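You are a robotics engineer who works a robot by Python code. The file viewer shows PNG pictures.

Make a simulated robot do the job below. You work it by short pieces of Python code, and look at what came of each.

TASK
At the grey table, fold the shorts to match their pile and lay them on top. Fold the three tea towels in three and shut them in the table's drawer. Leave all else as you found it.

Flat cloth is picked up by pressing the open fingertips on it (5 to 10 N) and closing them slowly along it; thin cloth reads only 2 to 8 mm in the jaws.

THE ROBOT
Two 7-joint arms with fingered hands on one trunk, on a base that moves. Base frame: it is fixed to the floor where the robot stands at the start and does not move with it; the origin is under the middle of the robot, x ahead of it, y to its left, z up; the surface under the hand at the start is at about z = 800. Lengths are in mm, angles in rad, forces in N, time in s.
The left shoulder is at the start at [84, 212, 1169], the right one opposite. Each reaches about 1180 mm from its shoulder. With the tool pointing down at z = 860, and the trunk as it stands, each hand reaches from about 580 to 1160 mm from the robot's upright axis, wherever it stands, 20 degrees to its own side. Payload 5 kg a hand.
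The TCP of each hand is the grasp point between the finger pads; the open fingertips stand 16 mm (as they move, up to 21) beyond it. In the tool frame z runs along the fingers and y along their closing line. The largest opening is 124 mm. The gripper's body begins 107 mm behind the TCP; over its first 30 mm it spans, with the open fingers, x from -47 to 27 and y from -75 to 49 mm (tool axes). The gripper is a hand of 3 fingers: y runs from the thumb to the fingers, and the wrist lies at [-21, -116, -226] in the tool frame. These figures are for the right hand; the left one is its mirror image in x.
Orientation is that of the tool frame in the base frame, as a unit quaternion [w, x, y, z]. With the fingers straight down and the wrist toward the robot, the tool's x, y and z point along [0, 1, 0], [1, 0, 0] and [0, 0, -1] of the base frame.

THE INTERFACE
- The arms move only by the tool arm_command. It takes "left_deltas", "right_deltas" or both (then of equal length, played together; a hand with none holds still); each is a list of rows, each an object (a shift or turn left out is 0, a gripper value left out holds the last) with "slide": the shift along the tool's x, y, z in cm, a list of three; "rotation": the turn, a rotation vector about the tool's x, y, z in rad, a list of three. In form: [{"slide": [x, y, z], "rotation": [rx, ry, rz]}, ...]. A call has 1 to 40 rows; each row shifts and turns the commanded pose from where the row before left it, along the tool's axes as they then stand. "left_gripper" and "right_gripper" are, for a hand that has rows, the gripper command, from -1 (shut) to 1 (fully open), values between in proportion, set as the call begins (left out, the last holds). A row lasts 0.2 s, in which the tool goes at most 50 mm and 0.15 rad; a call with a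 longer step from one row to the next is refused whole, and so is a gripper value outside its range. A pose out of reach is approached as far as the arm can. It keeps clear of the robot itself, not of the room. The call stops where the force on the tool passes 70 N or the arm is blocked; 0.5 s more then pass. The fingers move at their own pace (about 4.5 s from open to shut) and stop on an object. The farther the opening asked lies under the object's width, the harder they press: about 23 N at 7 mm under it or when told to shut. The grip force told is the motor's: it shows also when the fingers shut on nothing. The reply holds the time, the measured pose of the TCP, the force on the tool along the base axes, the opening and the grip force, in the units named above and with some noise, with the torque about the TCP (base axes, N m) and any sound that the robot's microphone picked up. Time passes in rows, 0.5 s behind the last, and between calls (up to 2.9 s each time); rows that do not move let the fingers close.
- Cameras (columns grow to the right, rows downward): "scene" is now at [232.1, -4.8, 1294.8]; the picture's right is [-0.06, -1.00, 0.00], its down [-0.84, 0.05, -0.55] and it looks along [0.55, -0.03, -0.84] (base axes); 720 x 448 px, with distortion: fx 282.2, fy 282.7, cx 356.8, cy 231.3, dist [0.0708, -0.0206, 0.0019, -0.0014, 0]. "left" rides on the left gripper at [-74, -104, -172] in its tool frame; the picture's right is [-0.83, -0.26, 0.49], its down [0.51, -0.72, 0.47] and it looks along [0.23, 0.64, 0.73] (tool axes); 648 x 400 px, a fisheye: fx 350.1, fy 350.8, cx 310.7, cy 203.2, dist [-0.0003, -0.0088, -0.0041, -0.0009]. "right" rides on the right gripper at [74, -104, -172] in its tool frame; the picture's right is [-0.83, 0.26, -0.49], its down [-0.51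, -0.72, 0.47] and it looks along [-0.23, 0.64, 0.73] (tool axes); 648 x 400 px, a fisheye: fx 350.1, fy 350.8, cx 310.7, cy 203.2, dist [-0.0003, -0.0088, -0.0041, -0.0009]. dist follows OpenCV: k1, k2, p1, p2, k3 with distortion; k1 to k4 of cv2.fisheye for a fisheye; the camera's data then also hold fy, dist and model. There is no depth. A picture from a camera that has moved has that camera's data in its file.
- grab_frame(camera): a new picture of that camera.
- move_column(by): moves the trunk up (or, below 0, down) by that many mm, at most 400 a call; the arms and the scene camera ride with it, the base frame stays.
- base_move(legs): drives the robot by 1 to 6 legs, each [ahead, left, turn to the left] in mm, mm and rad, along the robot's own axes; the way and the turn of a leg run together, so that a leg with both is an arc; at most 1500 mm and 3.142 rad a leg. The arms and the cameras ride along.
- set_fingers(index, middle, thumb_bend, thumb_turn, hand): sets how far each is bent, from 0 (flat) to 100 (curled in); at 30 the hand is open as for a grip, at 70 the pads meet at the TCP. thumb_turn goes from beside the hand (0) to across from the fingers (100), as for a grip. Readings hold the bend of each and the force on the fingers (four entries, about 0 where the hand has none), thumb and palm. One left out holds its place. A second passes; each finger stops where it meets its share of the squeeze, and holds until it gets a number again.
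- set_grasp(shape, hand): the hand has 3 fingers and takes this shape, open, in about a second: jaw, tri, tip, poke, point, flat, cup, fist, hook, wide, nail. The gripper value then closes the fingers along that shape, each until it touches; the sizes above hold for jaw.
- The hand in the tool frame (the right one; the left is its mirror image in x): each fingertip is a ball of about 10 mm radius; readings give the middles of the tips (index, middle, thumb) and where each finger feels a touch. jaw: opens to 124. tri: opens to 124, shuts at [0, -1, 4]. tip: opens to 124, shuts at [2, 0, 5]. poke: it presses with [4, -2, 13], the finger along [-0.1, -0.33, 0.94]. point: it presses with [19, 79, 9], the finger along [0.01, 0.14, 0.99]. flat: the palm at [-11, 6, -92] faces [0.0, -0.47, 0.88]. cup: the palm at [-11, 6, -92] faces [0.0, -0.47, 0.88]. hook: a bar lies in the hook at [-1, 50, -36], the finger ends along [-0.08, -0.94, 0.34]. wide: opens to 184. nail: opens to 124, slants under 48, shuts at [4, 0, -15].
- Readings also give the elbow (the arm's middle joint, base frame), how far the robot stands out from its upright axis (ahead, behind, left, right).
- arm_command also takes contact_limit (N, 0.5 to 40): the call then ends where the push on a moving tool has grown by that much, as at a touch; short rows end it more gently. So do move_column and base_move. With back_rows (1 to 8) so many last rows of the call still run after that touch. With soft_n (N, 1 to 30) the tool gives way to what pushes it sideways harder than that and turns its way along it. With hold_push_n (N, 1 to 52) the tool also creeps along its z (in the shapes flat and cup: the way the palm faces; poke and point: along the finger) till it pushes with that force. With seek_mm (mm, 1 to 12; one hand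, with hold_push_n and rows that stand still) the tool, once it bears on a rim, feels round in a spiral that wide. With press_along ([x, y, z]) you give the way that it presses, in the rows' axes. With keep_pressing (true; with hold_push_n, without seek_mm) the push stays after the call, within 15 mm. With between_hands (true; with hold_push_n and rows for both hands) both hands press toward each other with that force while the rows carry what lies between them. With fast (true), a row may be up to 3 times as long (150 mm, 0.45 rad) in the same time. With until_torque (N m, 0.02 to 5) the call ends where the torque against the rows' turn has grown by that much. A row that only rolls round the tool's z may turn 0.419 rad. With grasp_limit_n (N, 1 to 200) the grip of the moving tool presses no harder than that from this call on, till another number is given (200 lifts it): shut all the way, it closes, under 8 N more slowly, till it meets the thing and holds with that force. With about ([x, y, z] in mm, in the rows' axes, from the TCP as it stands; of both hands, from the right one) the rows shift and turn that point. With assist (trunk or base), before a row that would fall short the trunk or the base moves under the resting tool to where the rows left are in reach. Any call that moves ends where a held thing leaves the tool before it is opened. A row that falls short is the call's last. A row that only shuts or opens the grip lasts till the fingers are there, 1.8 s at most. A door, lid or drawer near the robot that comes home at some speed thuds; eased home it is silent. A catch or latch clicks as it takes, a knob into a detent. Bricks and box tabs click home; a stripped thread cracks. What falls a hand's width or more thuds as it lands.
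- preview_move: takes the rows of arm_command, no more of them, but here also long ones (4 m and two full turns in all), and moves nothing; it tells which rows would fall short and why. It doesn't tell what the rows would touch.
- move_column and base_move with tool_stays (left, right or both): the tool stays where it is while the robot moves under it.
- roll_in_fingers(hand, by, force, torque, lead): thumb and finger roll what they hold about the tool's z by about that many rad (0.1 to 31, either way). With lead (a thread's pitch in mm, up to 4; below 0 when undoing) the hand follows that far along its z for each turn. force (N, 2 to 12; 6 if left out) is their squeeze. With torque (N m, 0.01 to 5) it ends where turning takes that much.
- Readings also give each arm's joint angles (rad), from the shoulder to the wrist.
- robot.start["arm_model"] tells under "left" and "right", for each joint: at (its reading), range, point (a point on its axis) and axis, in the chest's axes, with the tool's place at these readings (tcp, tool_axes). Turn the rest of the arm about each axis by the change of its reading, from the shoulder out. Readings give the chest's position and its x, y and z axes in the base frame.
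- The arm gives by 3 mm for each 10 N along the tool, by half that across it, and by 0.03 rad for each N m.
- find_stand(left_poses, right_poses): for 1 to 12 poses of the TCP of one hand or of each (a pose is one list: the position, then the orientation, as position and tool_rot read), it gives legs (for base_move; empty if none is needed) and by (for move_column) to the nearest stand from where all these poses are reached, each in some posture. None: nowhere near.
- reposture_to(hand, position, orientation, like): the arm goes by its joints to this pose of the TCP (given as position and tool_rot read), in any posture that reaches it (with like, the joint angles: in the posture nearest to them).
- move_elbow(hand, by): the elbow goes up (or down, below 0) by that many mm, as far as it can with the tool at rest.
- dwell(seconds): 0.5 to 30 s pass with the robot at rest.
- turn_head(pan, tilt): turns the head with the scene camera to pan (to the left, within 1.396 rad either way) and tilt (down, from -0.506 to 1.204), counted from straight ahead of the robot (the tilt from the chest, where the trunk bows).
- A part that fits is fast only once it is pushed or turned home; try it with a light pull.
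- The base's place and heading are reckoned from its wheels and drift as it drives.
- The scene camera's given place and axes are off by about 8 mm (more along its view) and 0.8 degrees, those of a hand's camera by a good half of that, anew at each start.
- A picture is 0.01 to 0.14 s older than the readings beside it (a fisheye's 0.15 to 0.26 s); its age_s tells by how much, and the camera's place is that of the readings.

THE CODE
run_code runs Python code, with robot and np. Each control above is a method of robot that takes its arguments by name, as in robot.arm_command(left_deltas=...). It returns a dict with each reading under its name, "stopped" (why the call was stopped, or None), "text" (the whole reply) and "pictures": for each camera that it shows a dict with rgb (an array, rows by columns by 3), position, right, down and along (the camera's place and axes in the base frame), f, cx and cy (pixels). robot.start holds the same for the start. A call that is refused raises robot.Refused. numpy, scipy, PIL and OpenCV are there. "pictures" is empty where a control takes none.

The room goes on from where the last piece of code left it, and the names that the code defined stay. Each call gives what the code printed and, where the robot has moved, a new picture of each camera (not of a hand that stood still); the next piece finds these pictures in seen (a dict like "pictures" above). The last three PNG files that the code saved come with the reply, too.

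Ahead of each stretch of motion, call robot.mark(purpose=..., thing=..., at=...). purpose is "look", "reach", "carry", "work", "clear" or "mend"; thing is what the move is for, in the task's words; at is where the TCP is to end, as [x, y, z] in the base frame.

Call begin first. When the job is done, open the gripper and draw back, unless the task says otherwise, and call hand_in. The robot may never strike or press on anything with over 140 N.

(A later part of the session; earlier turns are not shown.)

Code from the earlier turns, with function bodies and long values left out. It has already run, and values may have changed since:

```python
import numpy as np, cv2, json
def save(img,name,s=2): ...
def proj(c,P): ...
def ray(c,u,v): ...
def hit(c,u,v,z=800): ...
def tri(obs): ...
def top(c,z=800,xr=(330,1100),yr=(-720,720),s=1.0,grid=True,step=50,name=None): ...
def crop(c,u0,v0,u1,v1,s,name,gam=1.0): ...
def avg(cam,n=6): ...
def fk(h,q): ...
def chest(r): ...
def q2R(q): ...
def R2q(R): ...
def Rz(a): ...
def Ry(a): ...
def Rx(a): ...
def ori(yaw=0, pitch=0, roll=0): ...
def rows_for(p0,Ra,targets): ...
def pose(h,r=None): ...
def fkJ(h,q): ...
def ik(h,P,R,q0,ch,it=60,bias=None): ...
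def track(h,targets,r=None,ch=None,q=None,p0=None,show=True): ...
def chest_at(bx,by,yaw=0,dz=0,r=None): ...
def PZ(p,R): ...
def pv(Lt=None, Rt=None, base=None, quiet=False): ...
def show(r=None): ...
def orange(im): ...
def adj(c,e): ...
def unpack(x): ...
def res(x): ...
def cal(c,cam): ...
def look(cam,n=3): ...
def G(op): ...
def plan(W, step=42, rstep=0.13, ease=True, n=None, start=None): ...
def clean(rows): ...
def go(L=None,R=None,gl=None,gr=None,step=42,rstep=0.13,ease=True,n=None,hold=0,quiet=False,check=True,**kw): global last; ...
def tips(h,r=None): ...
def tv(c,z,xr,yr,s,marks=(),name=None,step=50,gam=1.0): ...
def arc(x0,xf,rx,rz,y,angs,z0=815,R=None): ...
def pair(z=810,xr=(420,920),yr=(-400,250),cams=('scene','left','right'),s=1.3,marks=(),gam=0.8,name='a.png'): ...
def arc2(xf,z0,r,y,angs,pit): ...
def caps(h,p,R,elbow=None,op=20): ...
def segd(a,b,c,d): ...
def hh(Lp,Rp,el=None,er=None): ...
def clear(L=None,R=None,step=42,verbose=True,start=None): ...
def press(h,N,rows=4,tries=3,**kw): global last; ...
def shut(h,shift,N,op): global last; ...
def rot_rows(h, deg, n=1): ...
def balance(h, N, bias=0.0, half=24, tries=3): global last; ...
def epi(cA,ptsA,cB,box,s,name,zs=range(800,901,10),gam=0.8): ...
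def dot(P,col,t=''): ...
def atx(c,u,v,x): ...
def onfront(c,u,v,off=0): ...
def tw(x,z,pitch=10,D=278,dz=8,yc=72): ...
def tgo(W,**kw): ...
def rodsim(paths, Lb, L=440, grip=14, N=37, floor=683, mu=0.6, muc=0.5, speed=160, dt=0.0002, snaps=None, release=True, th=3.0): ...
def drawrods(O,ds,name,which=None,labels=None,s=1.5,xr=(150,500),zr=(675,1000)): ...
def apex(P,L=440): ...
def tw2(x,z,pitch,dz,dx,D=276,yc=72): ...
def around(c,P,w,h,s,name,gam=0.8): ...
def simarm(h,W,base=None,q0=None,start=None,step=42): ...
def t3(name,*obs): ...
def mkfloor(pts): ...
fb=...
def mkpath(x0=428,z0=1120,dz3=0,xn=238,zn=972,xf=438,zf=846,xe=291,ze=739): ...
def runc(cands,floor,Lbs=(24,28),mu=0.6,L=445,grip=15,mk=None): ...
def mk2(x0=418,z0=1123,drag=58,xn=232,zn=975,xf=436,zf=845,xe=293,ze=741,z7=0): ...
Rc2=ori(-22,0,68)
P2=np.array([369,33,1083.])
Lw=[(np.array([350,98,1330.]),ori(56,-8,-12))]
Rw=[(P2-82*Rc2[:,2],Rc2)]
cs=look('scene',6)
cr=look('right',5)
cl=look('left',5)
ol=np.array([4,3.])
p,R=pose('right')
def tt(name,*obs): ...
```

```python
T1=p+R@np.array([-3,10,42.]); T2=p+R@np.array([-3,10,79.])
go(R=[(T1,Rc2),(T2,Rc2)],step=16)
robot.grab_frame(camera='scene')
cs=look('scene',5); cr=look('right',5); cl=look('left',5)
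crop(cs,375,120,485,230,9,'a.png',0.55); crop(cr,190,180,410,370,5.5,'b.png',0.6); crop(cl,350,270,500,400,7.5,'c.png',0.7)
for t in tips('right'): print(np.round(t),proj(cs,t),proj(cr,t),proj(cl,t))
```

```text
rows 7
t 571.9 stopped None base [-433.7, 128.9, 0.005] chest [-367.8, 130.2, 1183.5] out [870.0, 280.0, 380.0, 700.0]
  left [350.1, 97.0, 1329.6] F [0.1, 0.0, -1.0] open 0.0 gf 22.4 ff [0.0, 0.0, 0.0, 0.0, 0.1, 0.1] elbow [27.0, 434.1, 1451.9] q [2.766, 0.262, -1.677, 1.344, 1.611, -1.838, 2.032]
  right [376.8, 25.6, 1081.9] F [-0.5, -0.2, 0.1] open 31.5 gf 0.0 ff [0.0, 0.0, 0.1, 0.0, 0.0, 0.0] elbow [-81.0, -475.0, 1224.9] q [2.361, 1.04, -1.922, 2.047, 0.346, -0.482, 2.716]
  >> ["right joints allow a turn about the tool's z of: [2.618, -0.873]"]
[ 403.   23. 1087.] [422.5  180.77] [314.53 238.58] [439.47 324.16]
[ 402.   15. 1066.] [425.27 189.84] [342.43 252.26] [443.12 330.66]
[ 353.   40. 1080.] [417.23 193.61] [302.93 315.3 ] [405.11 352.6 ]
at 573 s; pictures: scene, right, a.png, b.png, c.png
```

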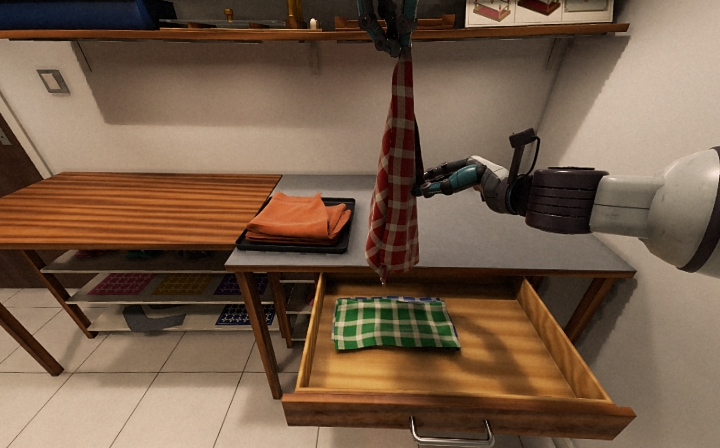

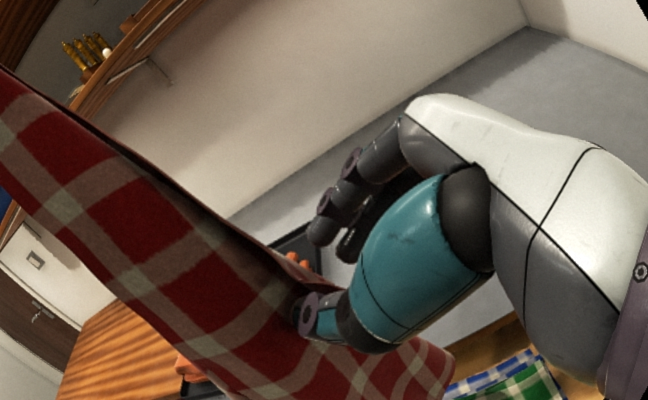

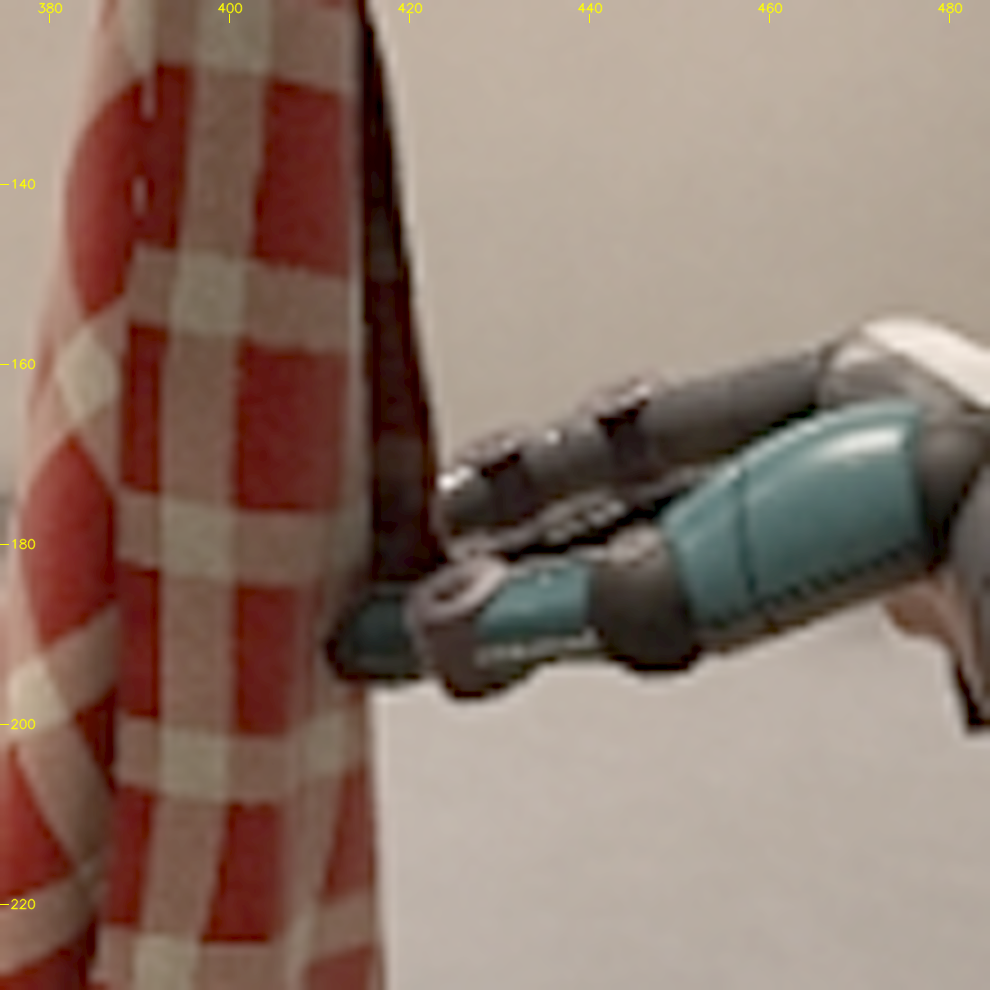

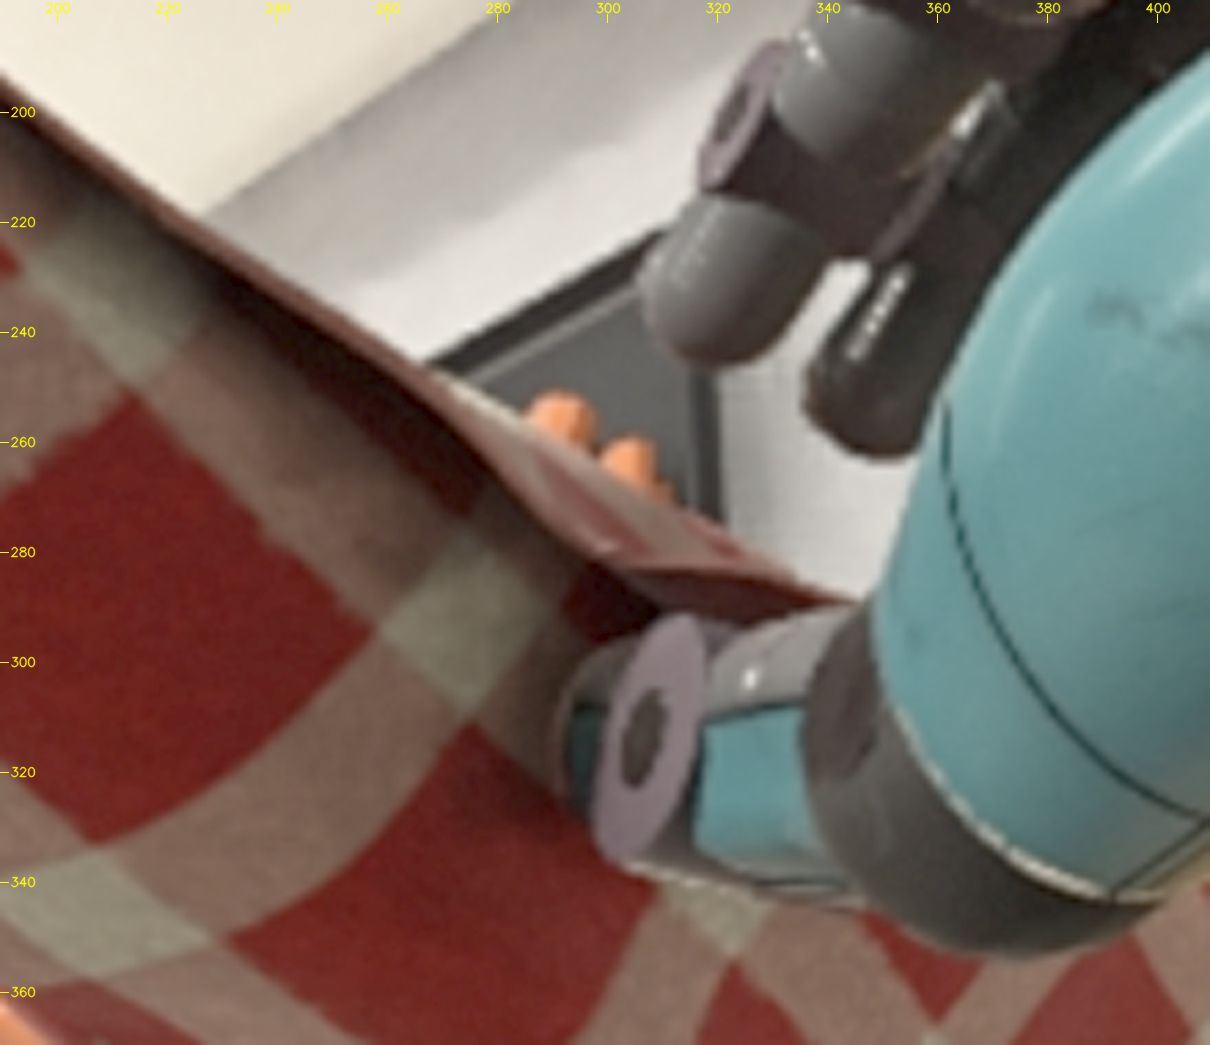

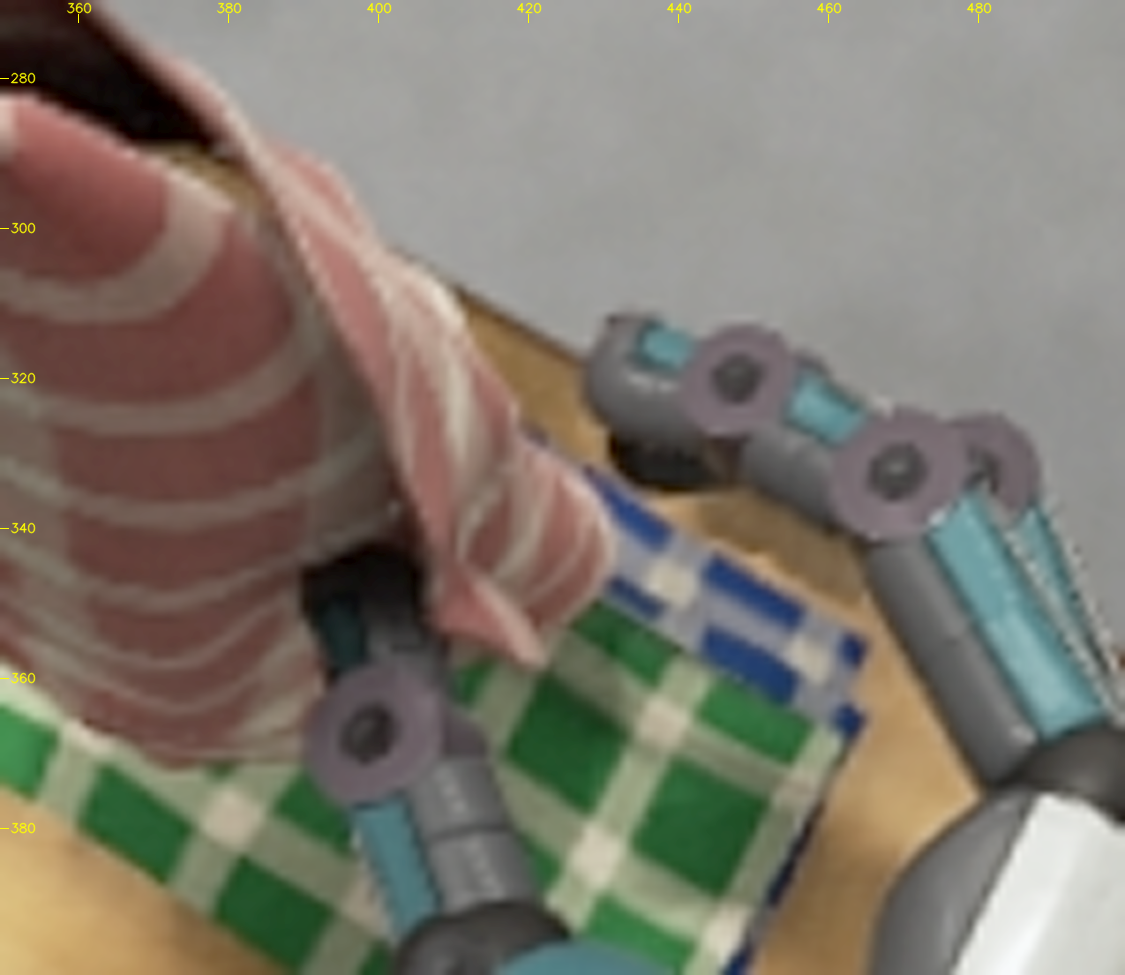

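```python
p,R=pose('right'); ol=np.array([5,3.5])
Pt=hit(cl,421+5,358+3.5,1073); print('tip',Pt.round(),(R.T@(Pt-p)).round())
tt('edge',(cl,(408,353)),(cr,(301,282)))
tt('edge2',(cs,(423,177)),(cr,(301,282)))
tt('b1',(cr,(275,293)),(cs,(413.5,179)))
```

```text
tip [ 358.   11. 1073.] [-16. -13. -15.]
edge [ 354.   26. 1102.] [2.3, 2.3]
    tool [ 16. -21. -15.]
edge2 [ 355.   25. 1105.] [2.5, 2.5]
    tool [ 18. -20. -17.]
b1 [ 358.   44. 1101.] [0.3, 0.3]
    tool [ 22. -24.   2.]
at 573 s; pictures: none, as the robot has not moved
```

```python
go(R=[(p+R@np.array([1.5,-14,2.]),Rc2)],gr=-1,n=6,ease=False,hold=4)
cs=look('scene',3); cr=look('right',2); cr=look('right',4); cl=look('left',4)
crop(cs,375,120,485,230,9,'a.png',0.55); crop(cr,190,180,410,370,5.5,'b.png',0.55); crop(cl,350,270,500,400,7.5,'c.png',0.7)
```

```text
rows 10
t 574.7 stopped None base [-433.7, 128.9, 0.005] chest [-367.6, 130.3, 1183.5] out [840.0, 280.0, 380.0, 700.0]
  left [350.2, 97.2, 1330.1] F [-0.1, 0.4, -0.3] open 0.0 gf 22.9 ff [0.1, 0.0, 0.0, 0.1, 0.1, 0.0] elbow [27.0, 434.0, 1453.0] q [2.766, 0.262, -1.676, 1.344, 1.611, -1.838, 2.032]
  right [364.7, 32.9, 1082.1] F [-0.7, -0.3, 0.4] open 0.0 gf 22.9 ff [0.1, 0.0, 0.1, 0.0, 0.1, 0.1] elbow [-83.0, -479.0, 1208.0] q [2.288, 1.056, -1.829, 2.086, 0.377, -0.538, 2.658]
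  >> ["right joints allow a turn about the tool's z of: [2.618, -6.283]"]
at 576 s; pictures: scene, right, a.png, b.png, c.png
```

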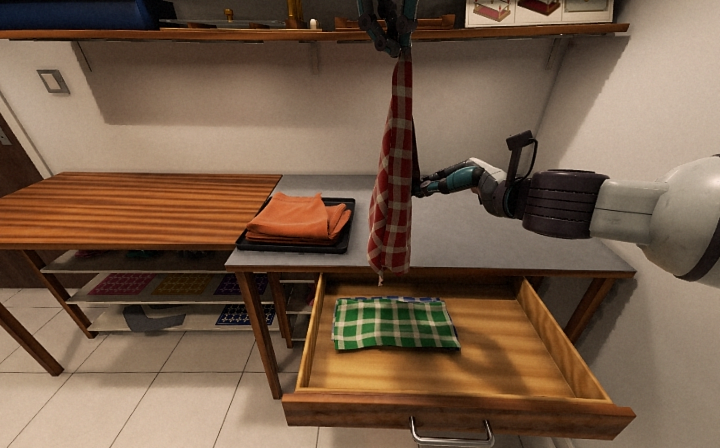

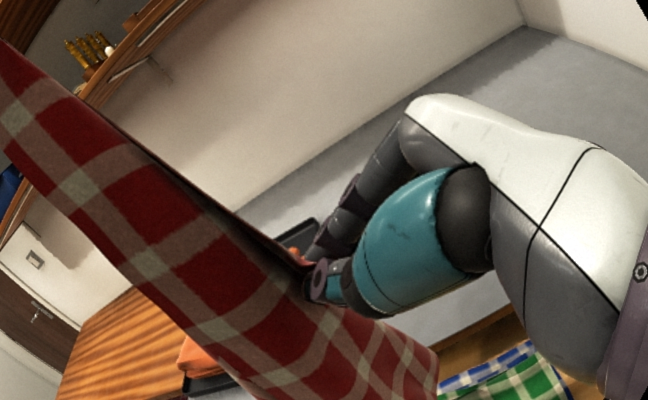

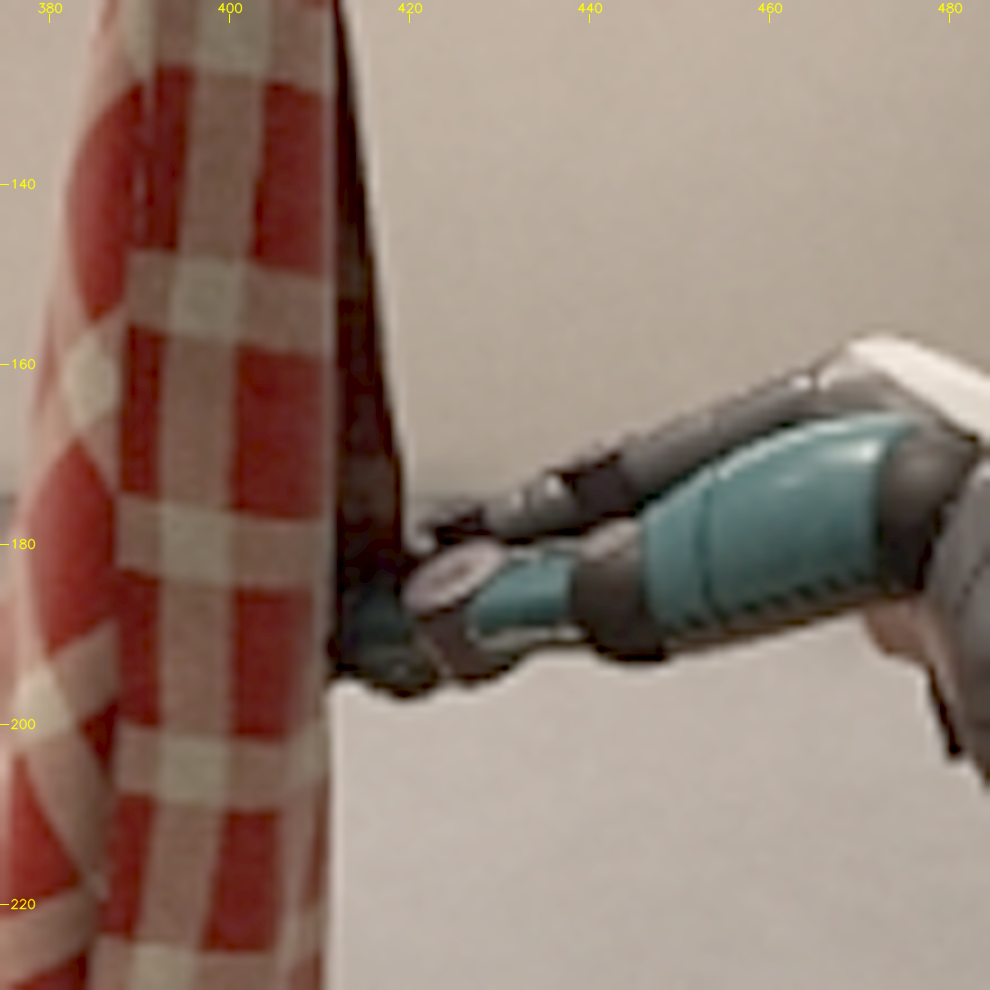

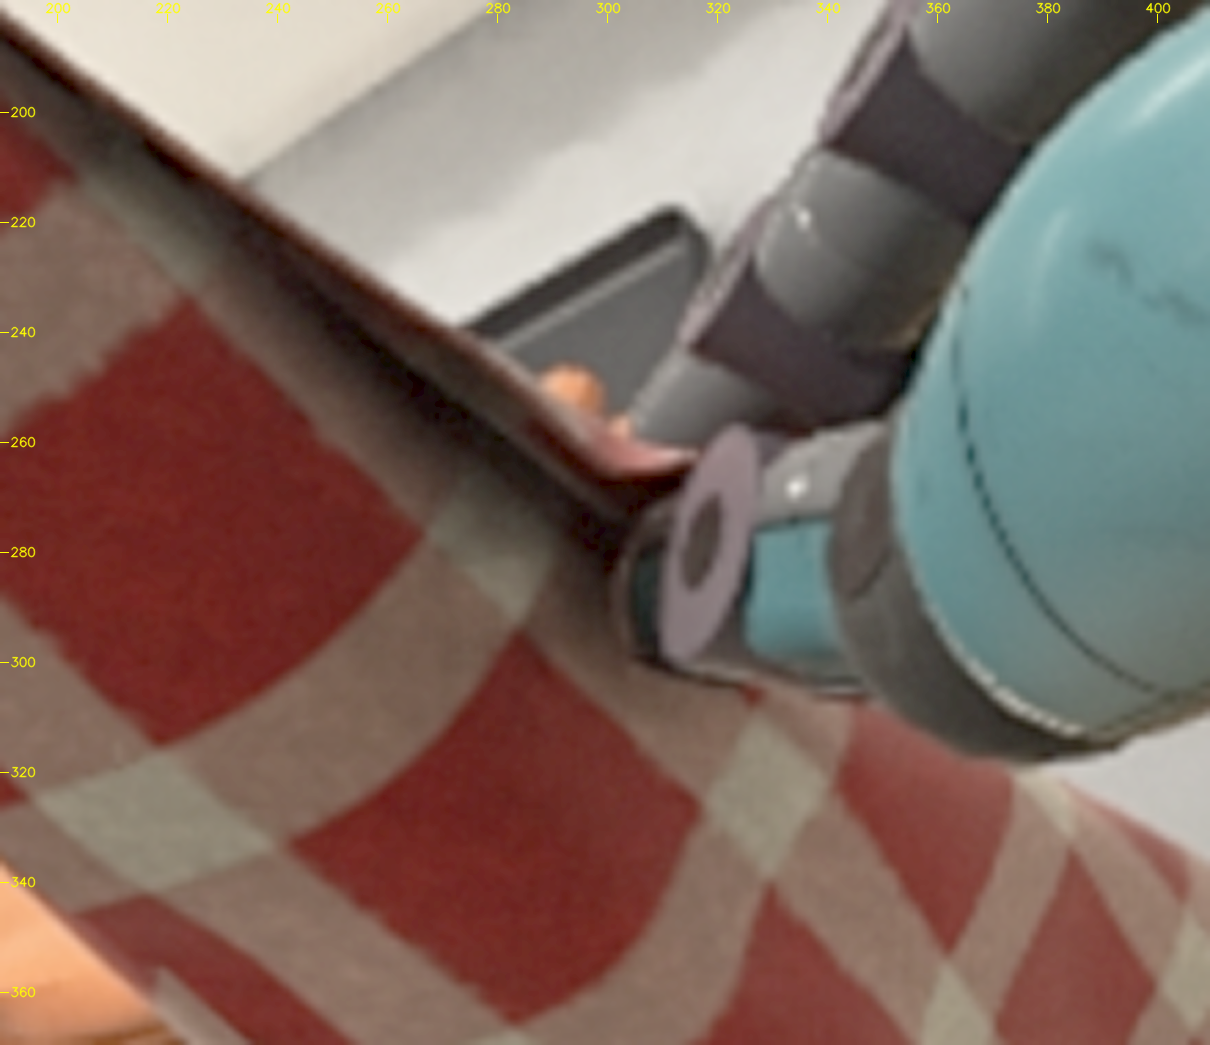

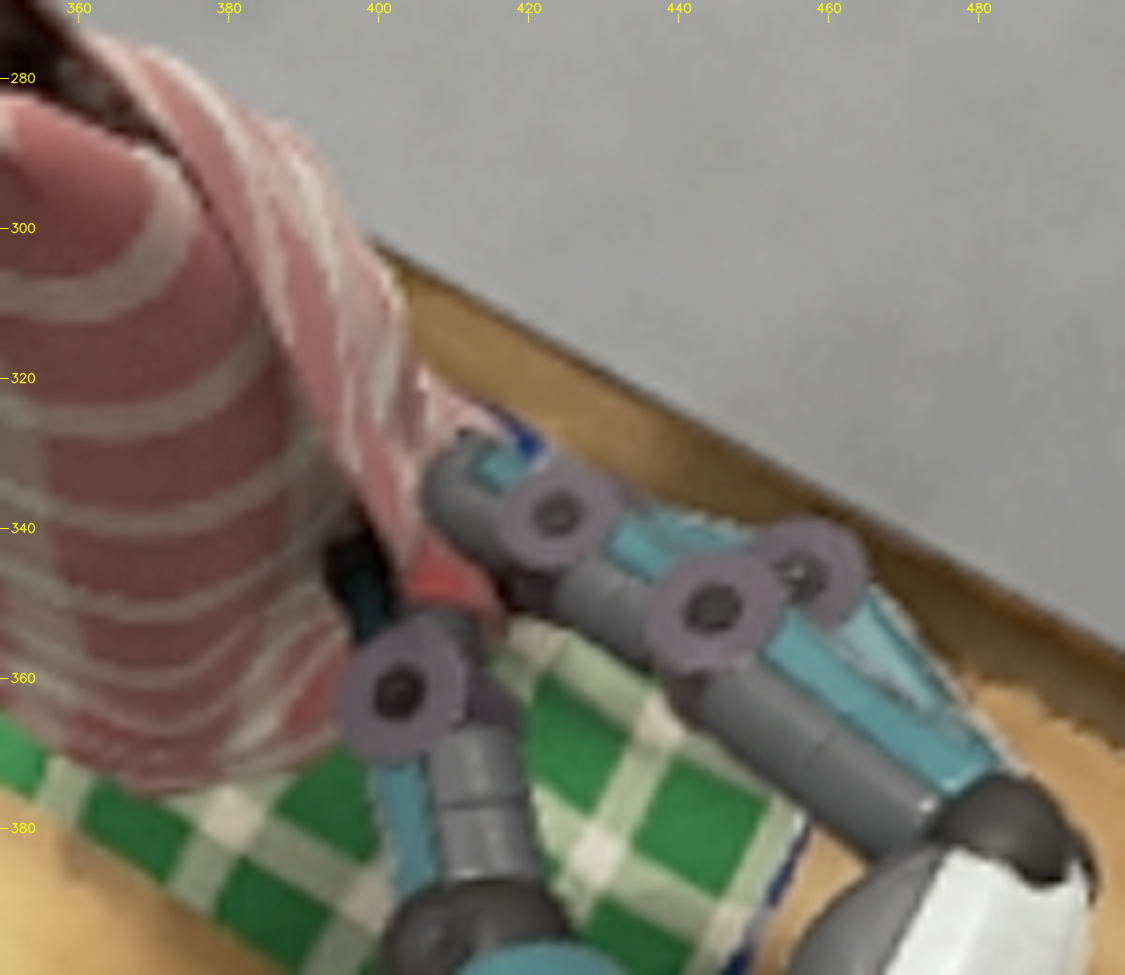

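```python
l,r=tw(385,1195,10,D=270,dz=0,yc=74)
Lw=[(np.array([354,135,1308.]),ori(38,-4,-9)),(np.array([365,178,1260.]),ori(18,3,-4)),l]
Rw=[(np.array([372,-6,1108.]),ori(-16,2,52)),(np.array([381,-42,1148.]),ori(-7,6,27)),r]
m=clear(Lw,Rw); simarm('right',Rw)
rows,T=plan({'left':Lw,'right':Rw},rstep=0.1)
D=[round(np.linalg.norm(a[0]-b[0])) for a,b in zip(T['left'],T['right'])]; print(D)
if m>40 and max(D)<=271:
    robot.mark(purpose='work',thing='red tea towel',at=r[0].round().tolist())
    go(L=Lw,R=Rw,rstep=0.1)
```

```text
hand-hand min (56, 'cam/cam') at row 12 of 12 end (56, 'cam/cam')
right [ 372.   -6. 1108.] q [ 2.72  1.   -2.2   1.99  0.97 -0.43  2.07] err 0.1 elbow [-100. -466. 1314.] ymin -479
right [ 381.  -42. 1148.] q [ 2.94  0.87 -2.31  1.87  1.49 -0.62  1.35] err 0.0 elbow [-103. -428. 1396.] ymin -461
right [ 390.  -60. 1195.] q [ 2.94  0.77 -2.18  1.8   1.42 -0.95  1.05] err 0.2 elbow [ -83. -392. 1423.] ymin -425
[254, 251, 248, 246, 244, 244, 244, 245, 247, 249, 253, 257, 262, 267, 270]
rows 15
t 579.2 stopped None base [-433.7, 128.9, 0.005] chest [-367.2, 130.7, 1182.8] out [870.0, 280.0, 550.0, 640.0]
  left [379.4, 209.6, 1194.7] F [0.1, 0.2, -0.5] open 0.0 gf 23.0 ff [0.0, 0.0, 0.1, 0.0, 0.0, 0.1] elbow [10.2, 607.0, 1343.0] q [2.573, 0.653, -1.67, 1.791, 1.197, -1.356, 1.222]
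  right [391.4, -59.9, 1194.6] F [-0.5, -0.3, 0.0] open 0.0 gf 23.1 ff [0.0, 0.0, 0.0, 0.0, 0.0, 0.0] elbow [-49.2, -418.9, 1334.1] q [2.642, 0.859, -1.773, 1.796, 1.283, -1.18, 0.986]
  >> ["left joints allow a turn about the tool's z of: [3.665, -2.443]", "right joints allow a turn about the tool's z of: [2.618, -3.316]"]
at 580 s; pictures: scene, right, left
```

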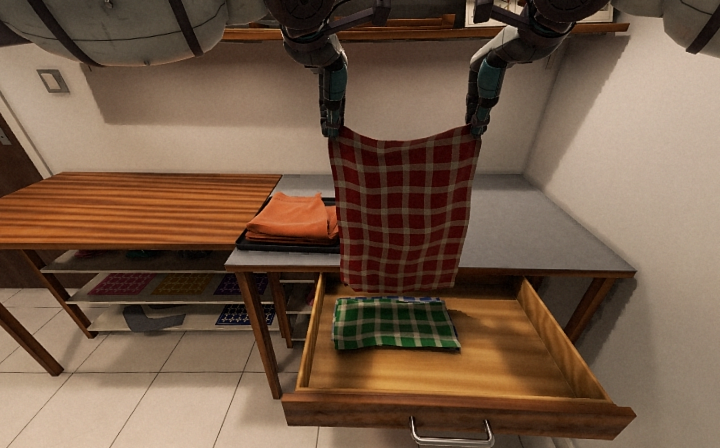

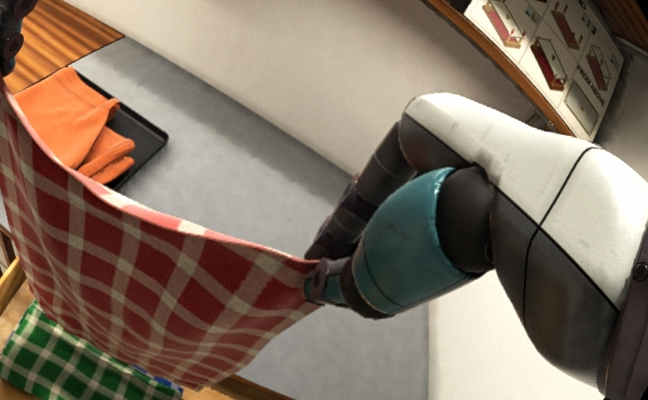

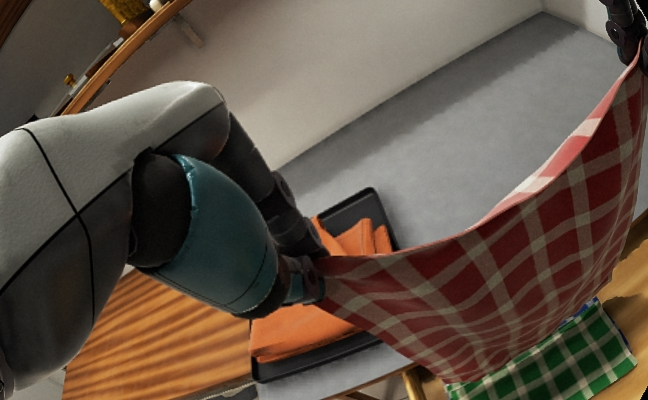

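```python
robot.grab_frame(camera='scene')
cl=look('left',2); cl=look('left',4); cr=look('right',4); cs=look('scene',5)
crop(cs,310,105,500,360,4.2,'a.png',0.55); crop(cl,300,30,648,400,3,'b.png',0.6); crop(cr,0,50,340,400,3,'c.png',0.6)
```

```text
at 582 s; pictures: a.png, b.png, c.png
```

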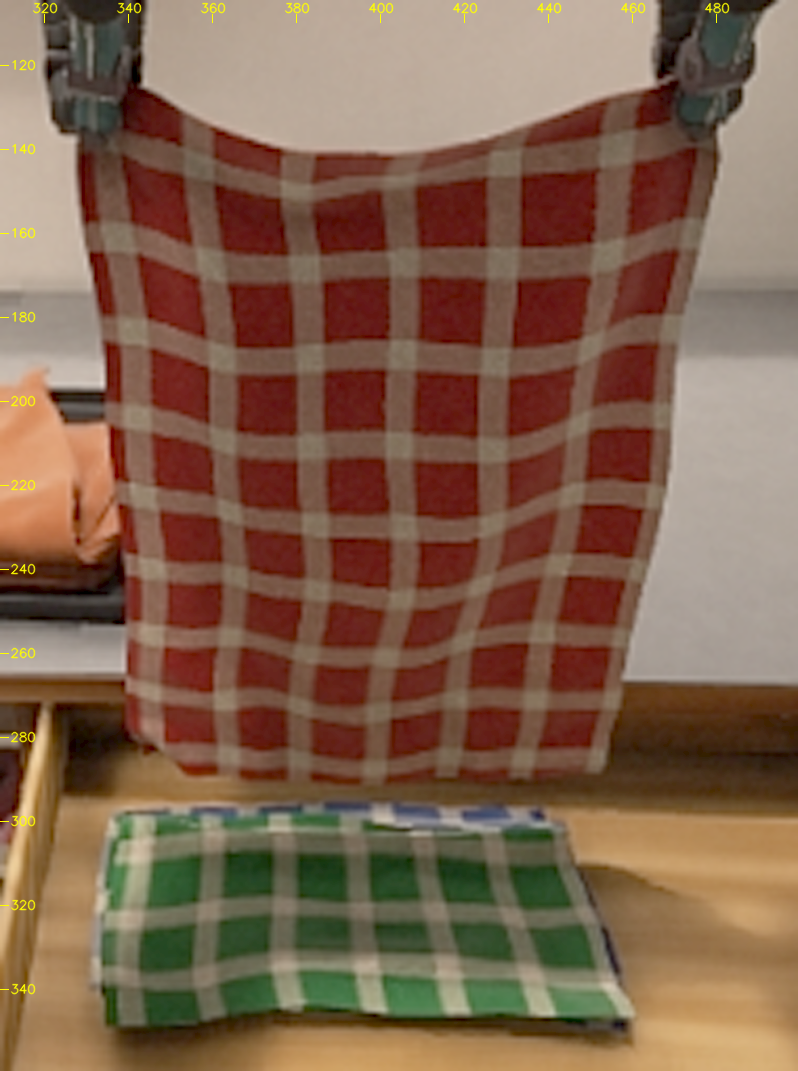

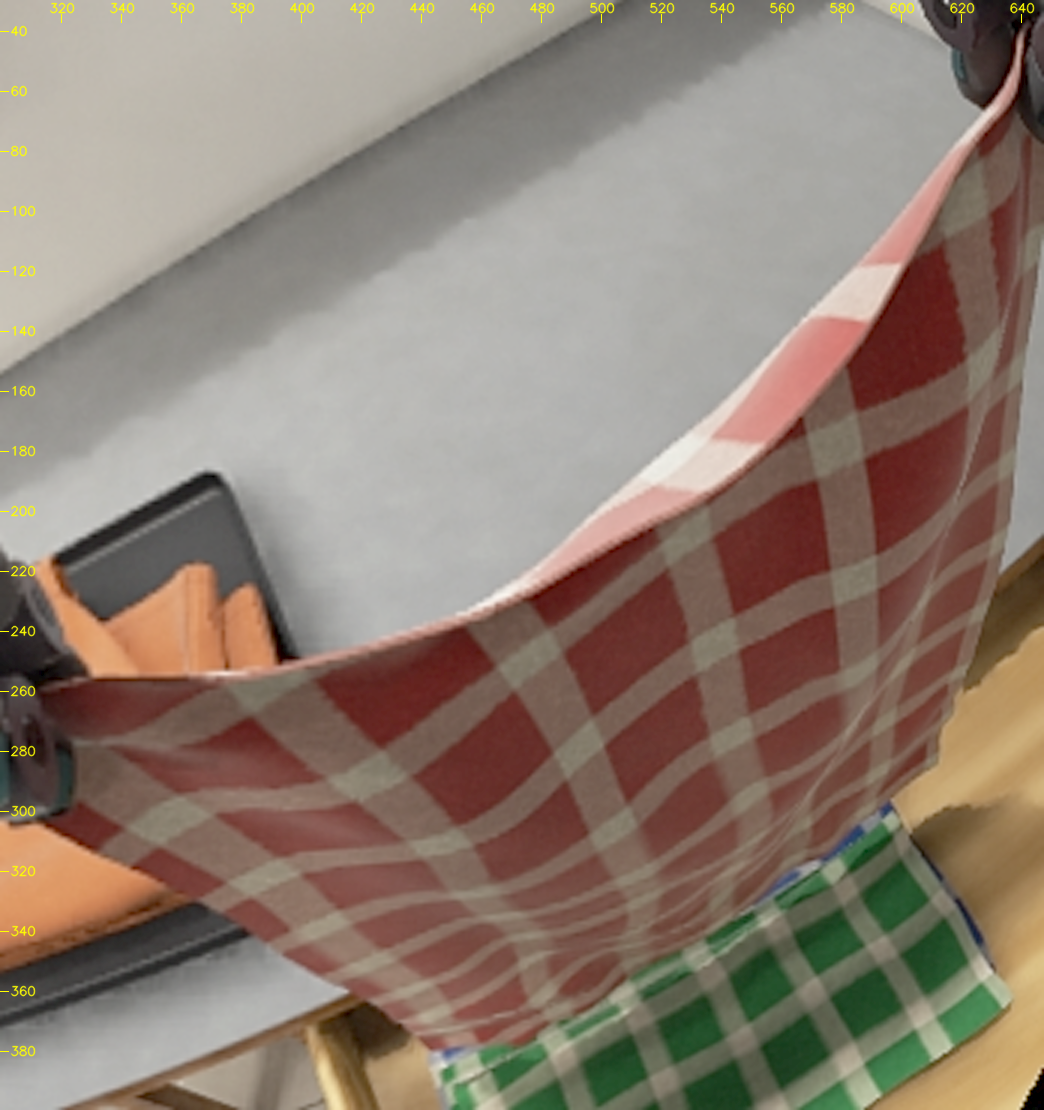

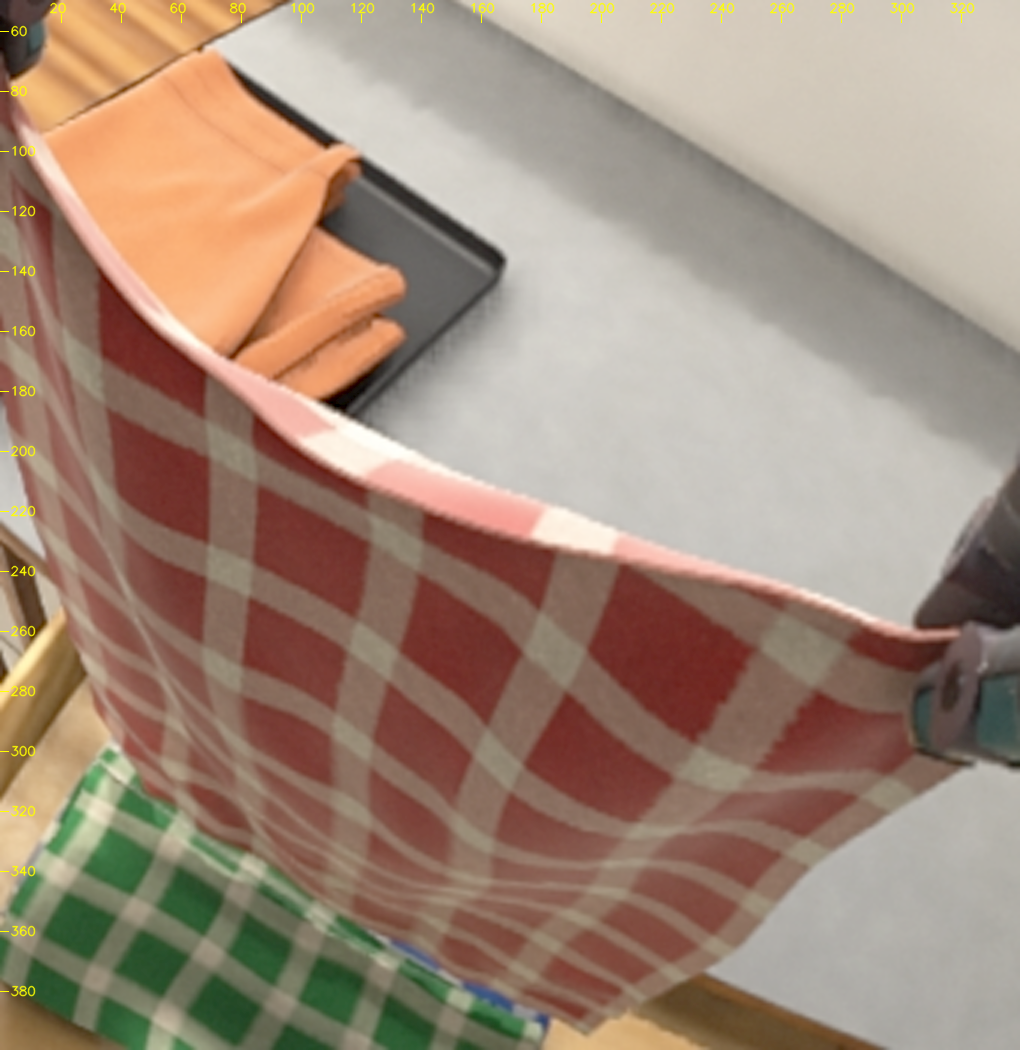

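```python
off=np.array([0,4.0])
t3('hemR',(cs,(453.5,288.5)),(cl,(611,286)),(cr,(194,394)))
t3('hemL',(cs,(340,282)),(cl,(444,379)),(cr,(35,297)))
for nm,obs in {
'r2c0':((cs,(337.5,161)),(cl,(354,305))),'r3c0':((cs,(340.5,183)),(cl,(386,321))),'r4c0':((cs,(341.5,203.5)),(cl,(404,338))),'r5c0':((cs,(343,222.5)),(cl,(420,354))),
'r2c1':((cs,(359.5,167.5)),(cl,(423,291)),(cr,(27,170))),'r2c2':((cs,(382,169)),(cl,(491,282)),(cr,(76,199))),'r2c3':((cs,(405.5,167.5)),(cl,(534,247)),(cr,(131,235))),'r2c4':((cs,(429,167)),(cl,(578,179)),(cr,(185,267))),'r2c5':((cs,(454,165)),(cl,(626,155)),(cr,(237,307))),
'r3c3':((cs,(405,190)),(cl,(542,277)),(cr,(123,267))),'r3c4':((cs,(428,190.5)),(cl,(584,221)),(cr,(166,305))),
'r2c6':((cs,(474.5,160)),(cr,(298,314))),'r3c6':((cs,(470,182.5)),(cr,(268,334))),'r4c6':((cs,(467.5,203)),(cr,(253,349))),'r5c6':((cs,(466,222)),(cr,(241,366))),
'e1':((cl,(385,256)),(cr,(3,90))),'e2':((cl,(464,233)),(cr,(57,158))),'e3':((cl,(543,186)),(cr,(112,202))),'e4':((cl,(594,127)),(cr,(191,233))),'e5':((cl,(622,80)),(cr,(270,252)))}.items(): t3(nm,*obs)
```

```text
hemR [403. -99. 756.] [0.8, 1.5, 2.3]
hemL [400. 218. 762.] [1.8, 5.2, 6.7]
r2c0 [ 391.  210. 1126.] [2.3, 2.3]
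r3c0 [ 394.  205. 1073.] [1.1, 1.1]
r4c0 [ 394.  206. 1022.] [1.8, 1.8]
r5c0 [389. 204. 973.] [2.6, 2.6]
r2c1 [ 383.  162. 1116.] [2.4, 1.0, 3.3]
r2c2 [ 378.  113. 1115.] [1.1, 13.0, 13.8]
r2c3 [ 386.   65. 1112.] [2.9, 14.3, 12.0]
r2c4 [ 401.   11. 1111.] [1.5, 1.7, 0.4]
r2c5 [ 388.  -36. 1120.] [1.2, 0.5, 0.7]
r3c3 [ 381.   63. 1064.] [2.2, 14.1, 12.8]
r3c4 [ 389.    9. 1062.] [1.0, 2.7, 1.8]
r2c6 [ 407.  -82. 1124.] [1.8, 1.8]
r3c6 [ 406.  -82. 1074.] [0.3, 0.3]
r4c6 [ 410.  -89. 1021.] [0.6, 0.6]
r5c6 [406. -95. 971.] [1.8, 1.8]
e1 [ 360.  161. 1210.] [1.9, 1.9]
e2 [ 374.  120. 1172.] [1.0, 1.0]
e3 [ 367.   67. 1181.] [0.1, 0.1]
e4 [ 375.   17. 1190.] [0.8, 0.8]
e5 [ 388.  -27. 1195.] [0.6, 0.6]
at 582 s; pictures: none, as the robot has not moved
```

```python
fg=mkfloor([(100,683),(252,683),(259,704),(288,709),(312,705),(340,698),(362,705),(380,712),(394,709),(402,702),(412,696),(420,686),(520,683)])
pg=[(416,1150,10),(416,1125,10),(385,1123,10),(345,1120,10),(292,1072,10),(255,1020,10),(234,978,10),(310,960,8),(386,914,4),(426,879,0),(439,848,2),(428,817,6),(378,782,16),(325,755,24),(298,742,28)]
O,ds=rodsim2([np.array(pg,float)]*2,[24,28],L=445,grip=15,floor=fb)
for b in range(2):
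    P=O[-1,b]; a=apex(P,445); print('green: top',P[0].round(),'far',np.round(a[0]),'near',np.round(a[1]),'hem',P[-1].round())
def mk3(dx1=-8,dz1=14,dx2=0,dz2=12,dz3=12):
    P=np.array(pg,float); P[:7,0]+=dx1; P[:7,1]+=dz1; P[7,0]+=(dx1+dx2)/2; P[7,1]+=(dz1+dz2)/2; P[8:12,0]+=dx2; P[8:12,1]+=dz2; P[12:,1]+=dz3; return P
cands=[dict(),dict(dx2=4),dict(dx2=4,dz2=16),dict(dx2=4,dz2=8),dict(dx1=-4,dx2=4),dict(dx1=-12,dx2=3)]
O,ds=runc(cands,fg,Lbs=(24,28),L=445,grip=12,mk=mk3)
drawrods(O[:,[0,1,2,3,5,11]],ds,'a.png')
```

```text
green: top [272. 718.] far [150. 407.] near [292. 282.] hem [427. 691.]
green: top [279. 725.] far [141. 401.] near [285. 275.] hem [428. 694.]
{} 24 top [275. 731.] far s,x [149. 410.] near [298. 275.] hem [412. 698.] zmax 732.0
{} 28 top [262. 733.] far s,x [147. 390.] near [287. 265.] hem [414. 701.] zmax 741.0
{'dx2': 4} 24 top [273. 731.] far s,x [150. 409.] near [298. 275.] hem [412. 698.] zmax 733.0
{'dx2': 4} 28 top [360. 719.] far s,x [105. 455.] near [300. 288.] hem [418. 692.] zmax 735.0
{'dx2': 4, 'dz2': 16} 24 top [289. 730.] far s,x [149. 426.] near [308. 287.] hem [413. 695.] zmax 730.0
{'dx2': 4, 'dz2': 16} 28 top [360. 719.] far s,x [105. 456.] near [300. 289.] hem [418. 691.] zmax 735.0
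{'dx2': 4, 'dz2': 8} 24 top [275. 731.] far s,x [149. 410.] near [298. 275.] hem [412. 698.] zmax 732.0
{'dx2': 4, 'dz2': 8} 28 top [359. 719.] far s,x [105. 455.] near [300. 287.] hem [417. 692.] zmax 735.0
{'dx1': -4, 'dx2': 4} 24 top [283. 733.] far s,x [149. 419.] near [299. 285.] hem [418. 692.] zmax 733.0
{'dx1': -4, 'dx2': 4} 28 top [358. 719.] far s,x [110. 460.] near [302. 294.] hem [420. 689.] zmax 734.0
{'dx1': -12, 'dx2': 3} 24 top [267. 729.] far s,x [154. 404.] near [299. 274.] hem [411. 701.] zmax 734.0
{'dx1': -12, 'dx2': 3} 28 top [320. 717.] far s,x [122. 434.] near [301. 279.] hem [411. 698.] zmax 733.0
at 582 s; pictures: a.png
```

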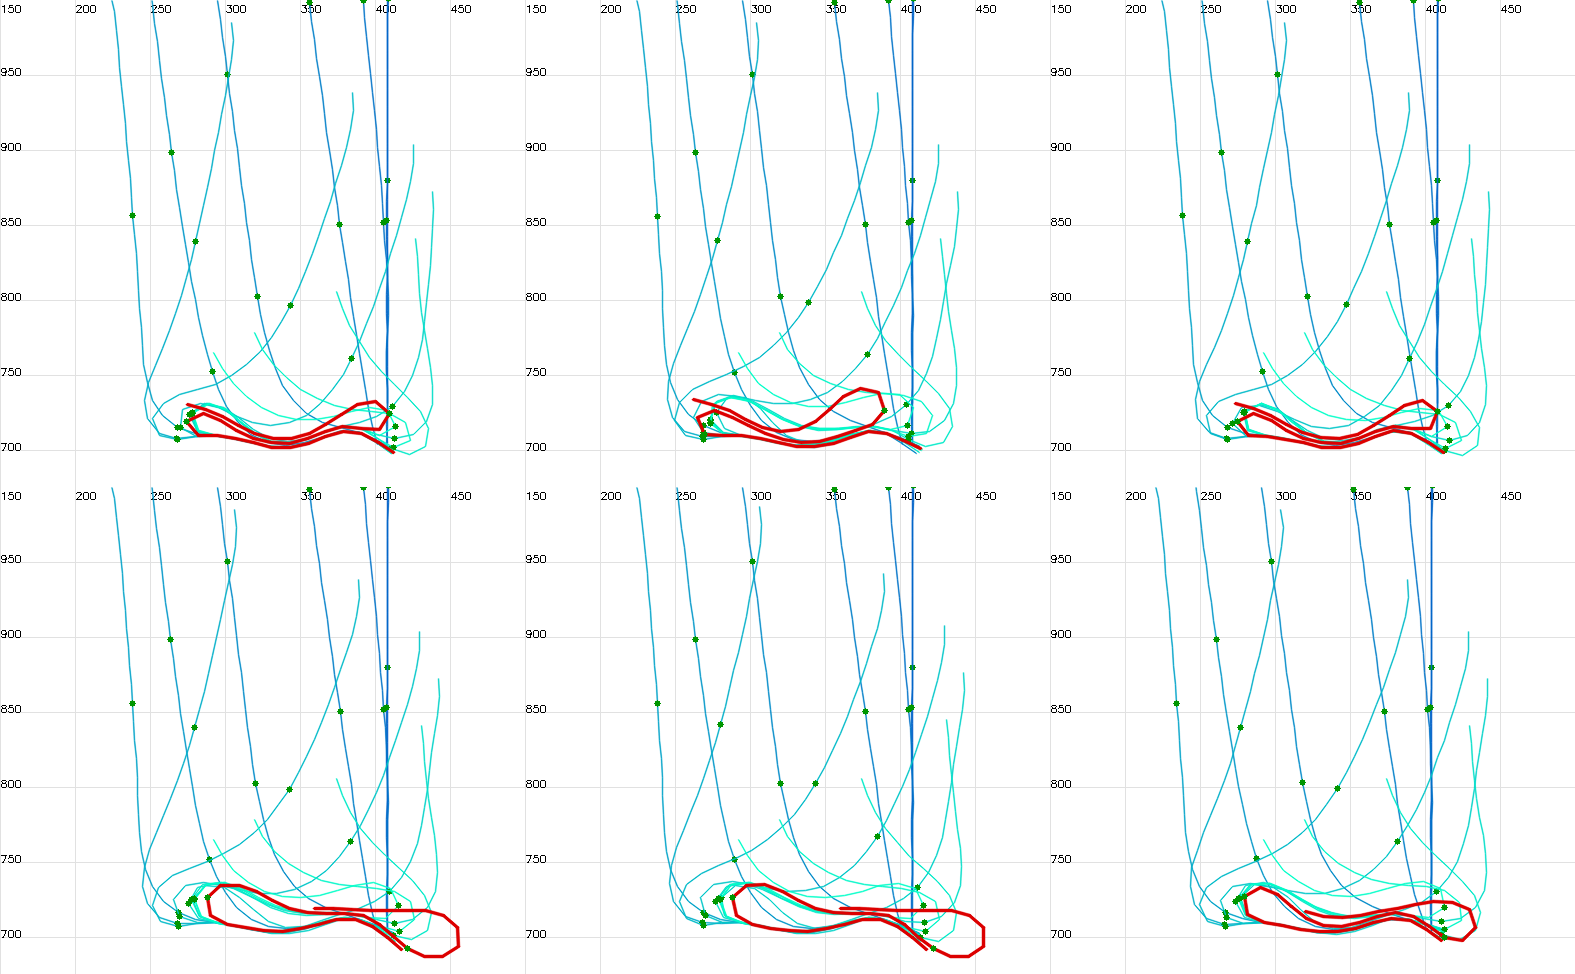

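```python
kw=dict(D=281,dz=2.5,yc=75)
robot.mark(purpose='work',thing='red tea towel',at=tw(287,1086,10,**kw)[0][0].round().tolist())
tgo([tw(406,1172,10,**kw),tw(411,1139,10,**kw),tw(380,1137,10,**kw),tw(340,1134,10,**kw),tw(287,1086,10,**kw)],step=18)
robot.grab_frame(camera='scene')
cl=look('left',2); cl=look('left',3); cr=look('right',3); cs=look('scene',4)
crop(cs,290,150,520,370,4.8,'a.png',0.55); crop(cl,300,30,648,400,3,'b.png',0.6); crop(cr,0,50,340,400,3,'c.png',0.6)
```

```text
rows 14
t 584.8 stopped None base [-433.7, 128.9, 0.005] chest [-367.2, 130.6, 1183.2] out [780.0, 280.0, 600.0, 690.0]
  left [282.7, 212.3, 1088.2] F [0.2, -1.1, -0.1] open 0.0 gf 23.6 ff [0.0, 0.0, 0.1, 0.0, 0.1, 0.0] elbow [-8.0, 648.9, 1304.9] q [2.506, 0.763, -1.735, 2.138, 1.037, -1.388, 1.475]
  right [292.1, -69.5, 1084.5] F [-0.6, 0.9, 0.1] open 0.0 gf 23.0 ff [0.1, 0.1, 0.0, 0.0, 0.0, 0.0] elbow [-96.1, -472.9, 1285.0] q [2.58, 1.033, -1.84, 2.147, 1.08, -1.18, 1.208]
  >> ["left joints allow a turn about the tool's z of: [4.189, -1.745]", "right joints allow a turn about the tool's z of: [1.92, -3.84]"]
at 586 s; pictures: scene, right, left, a.png, b.png, c.png
```

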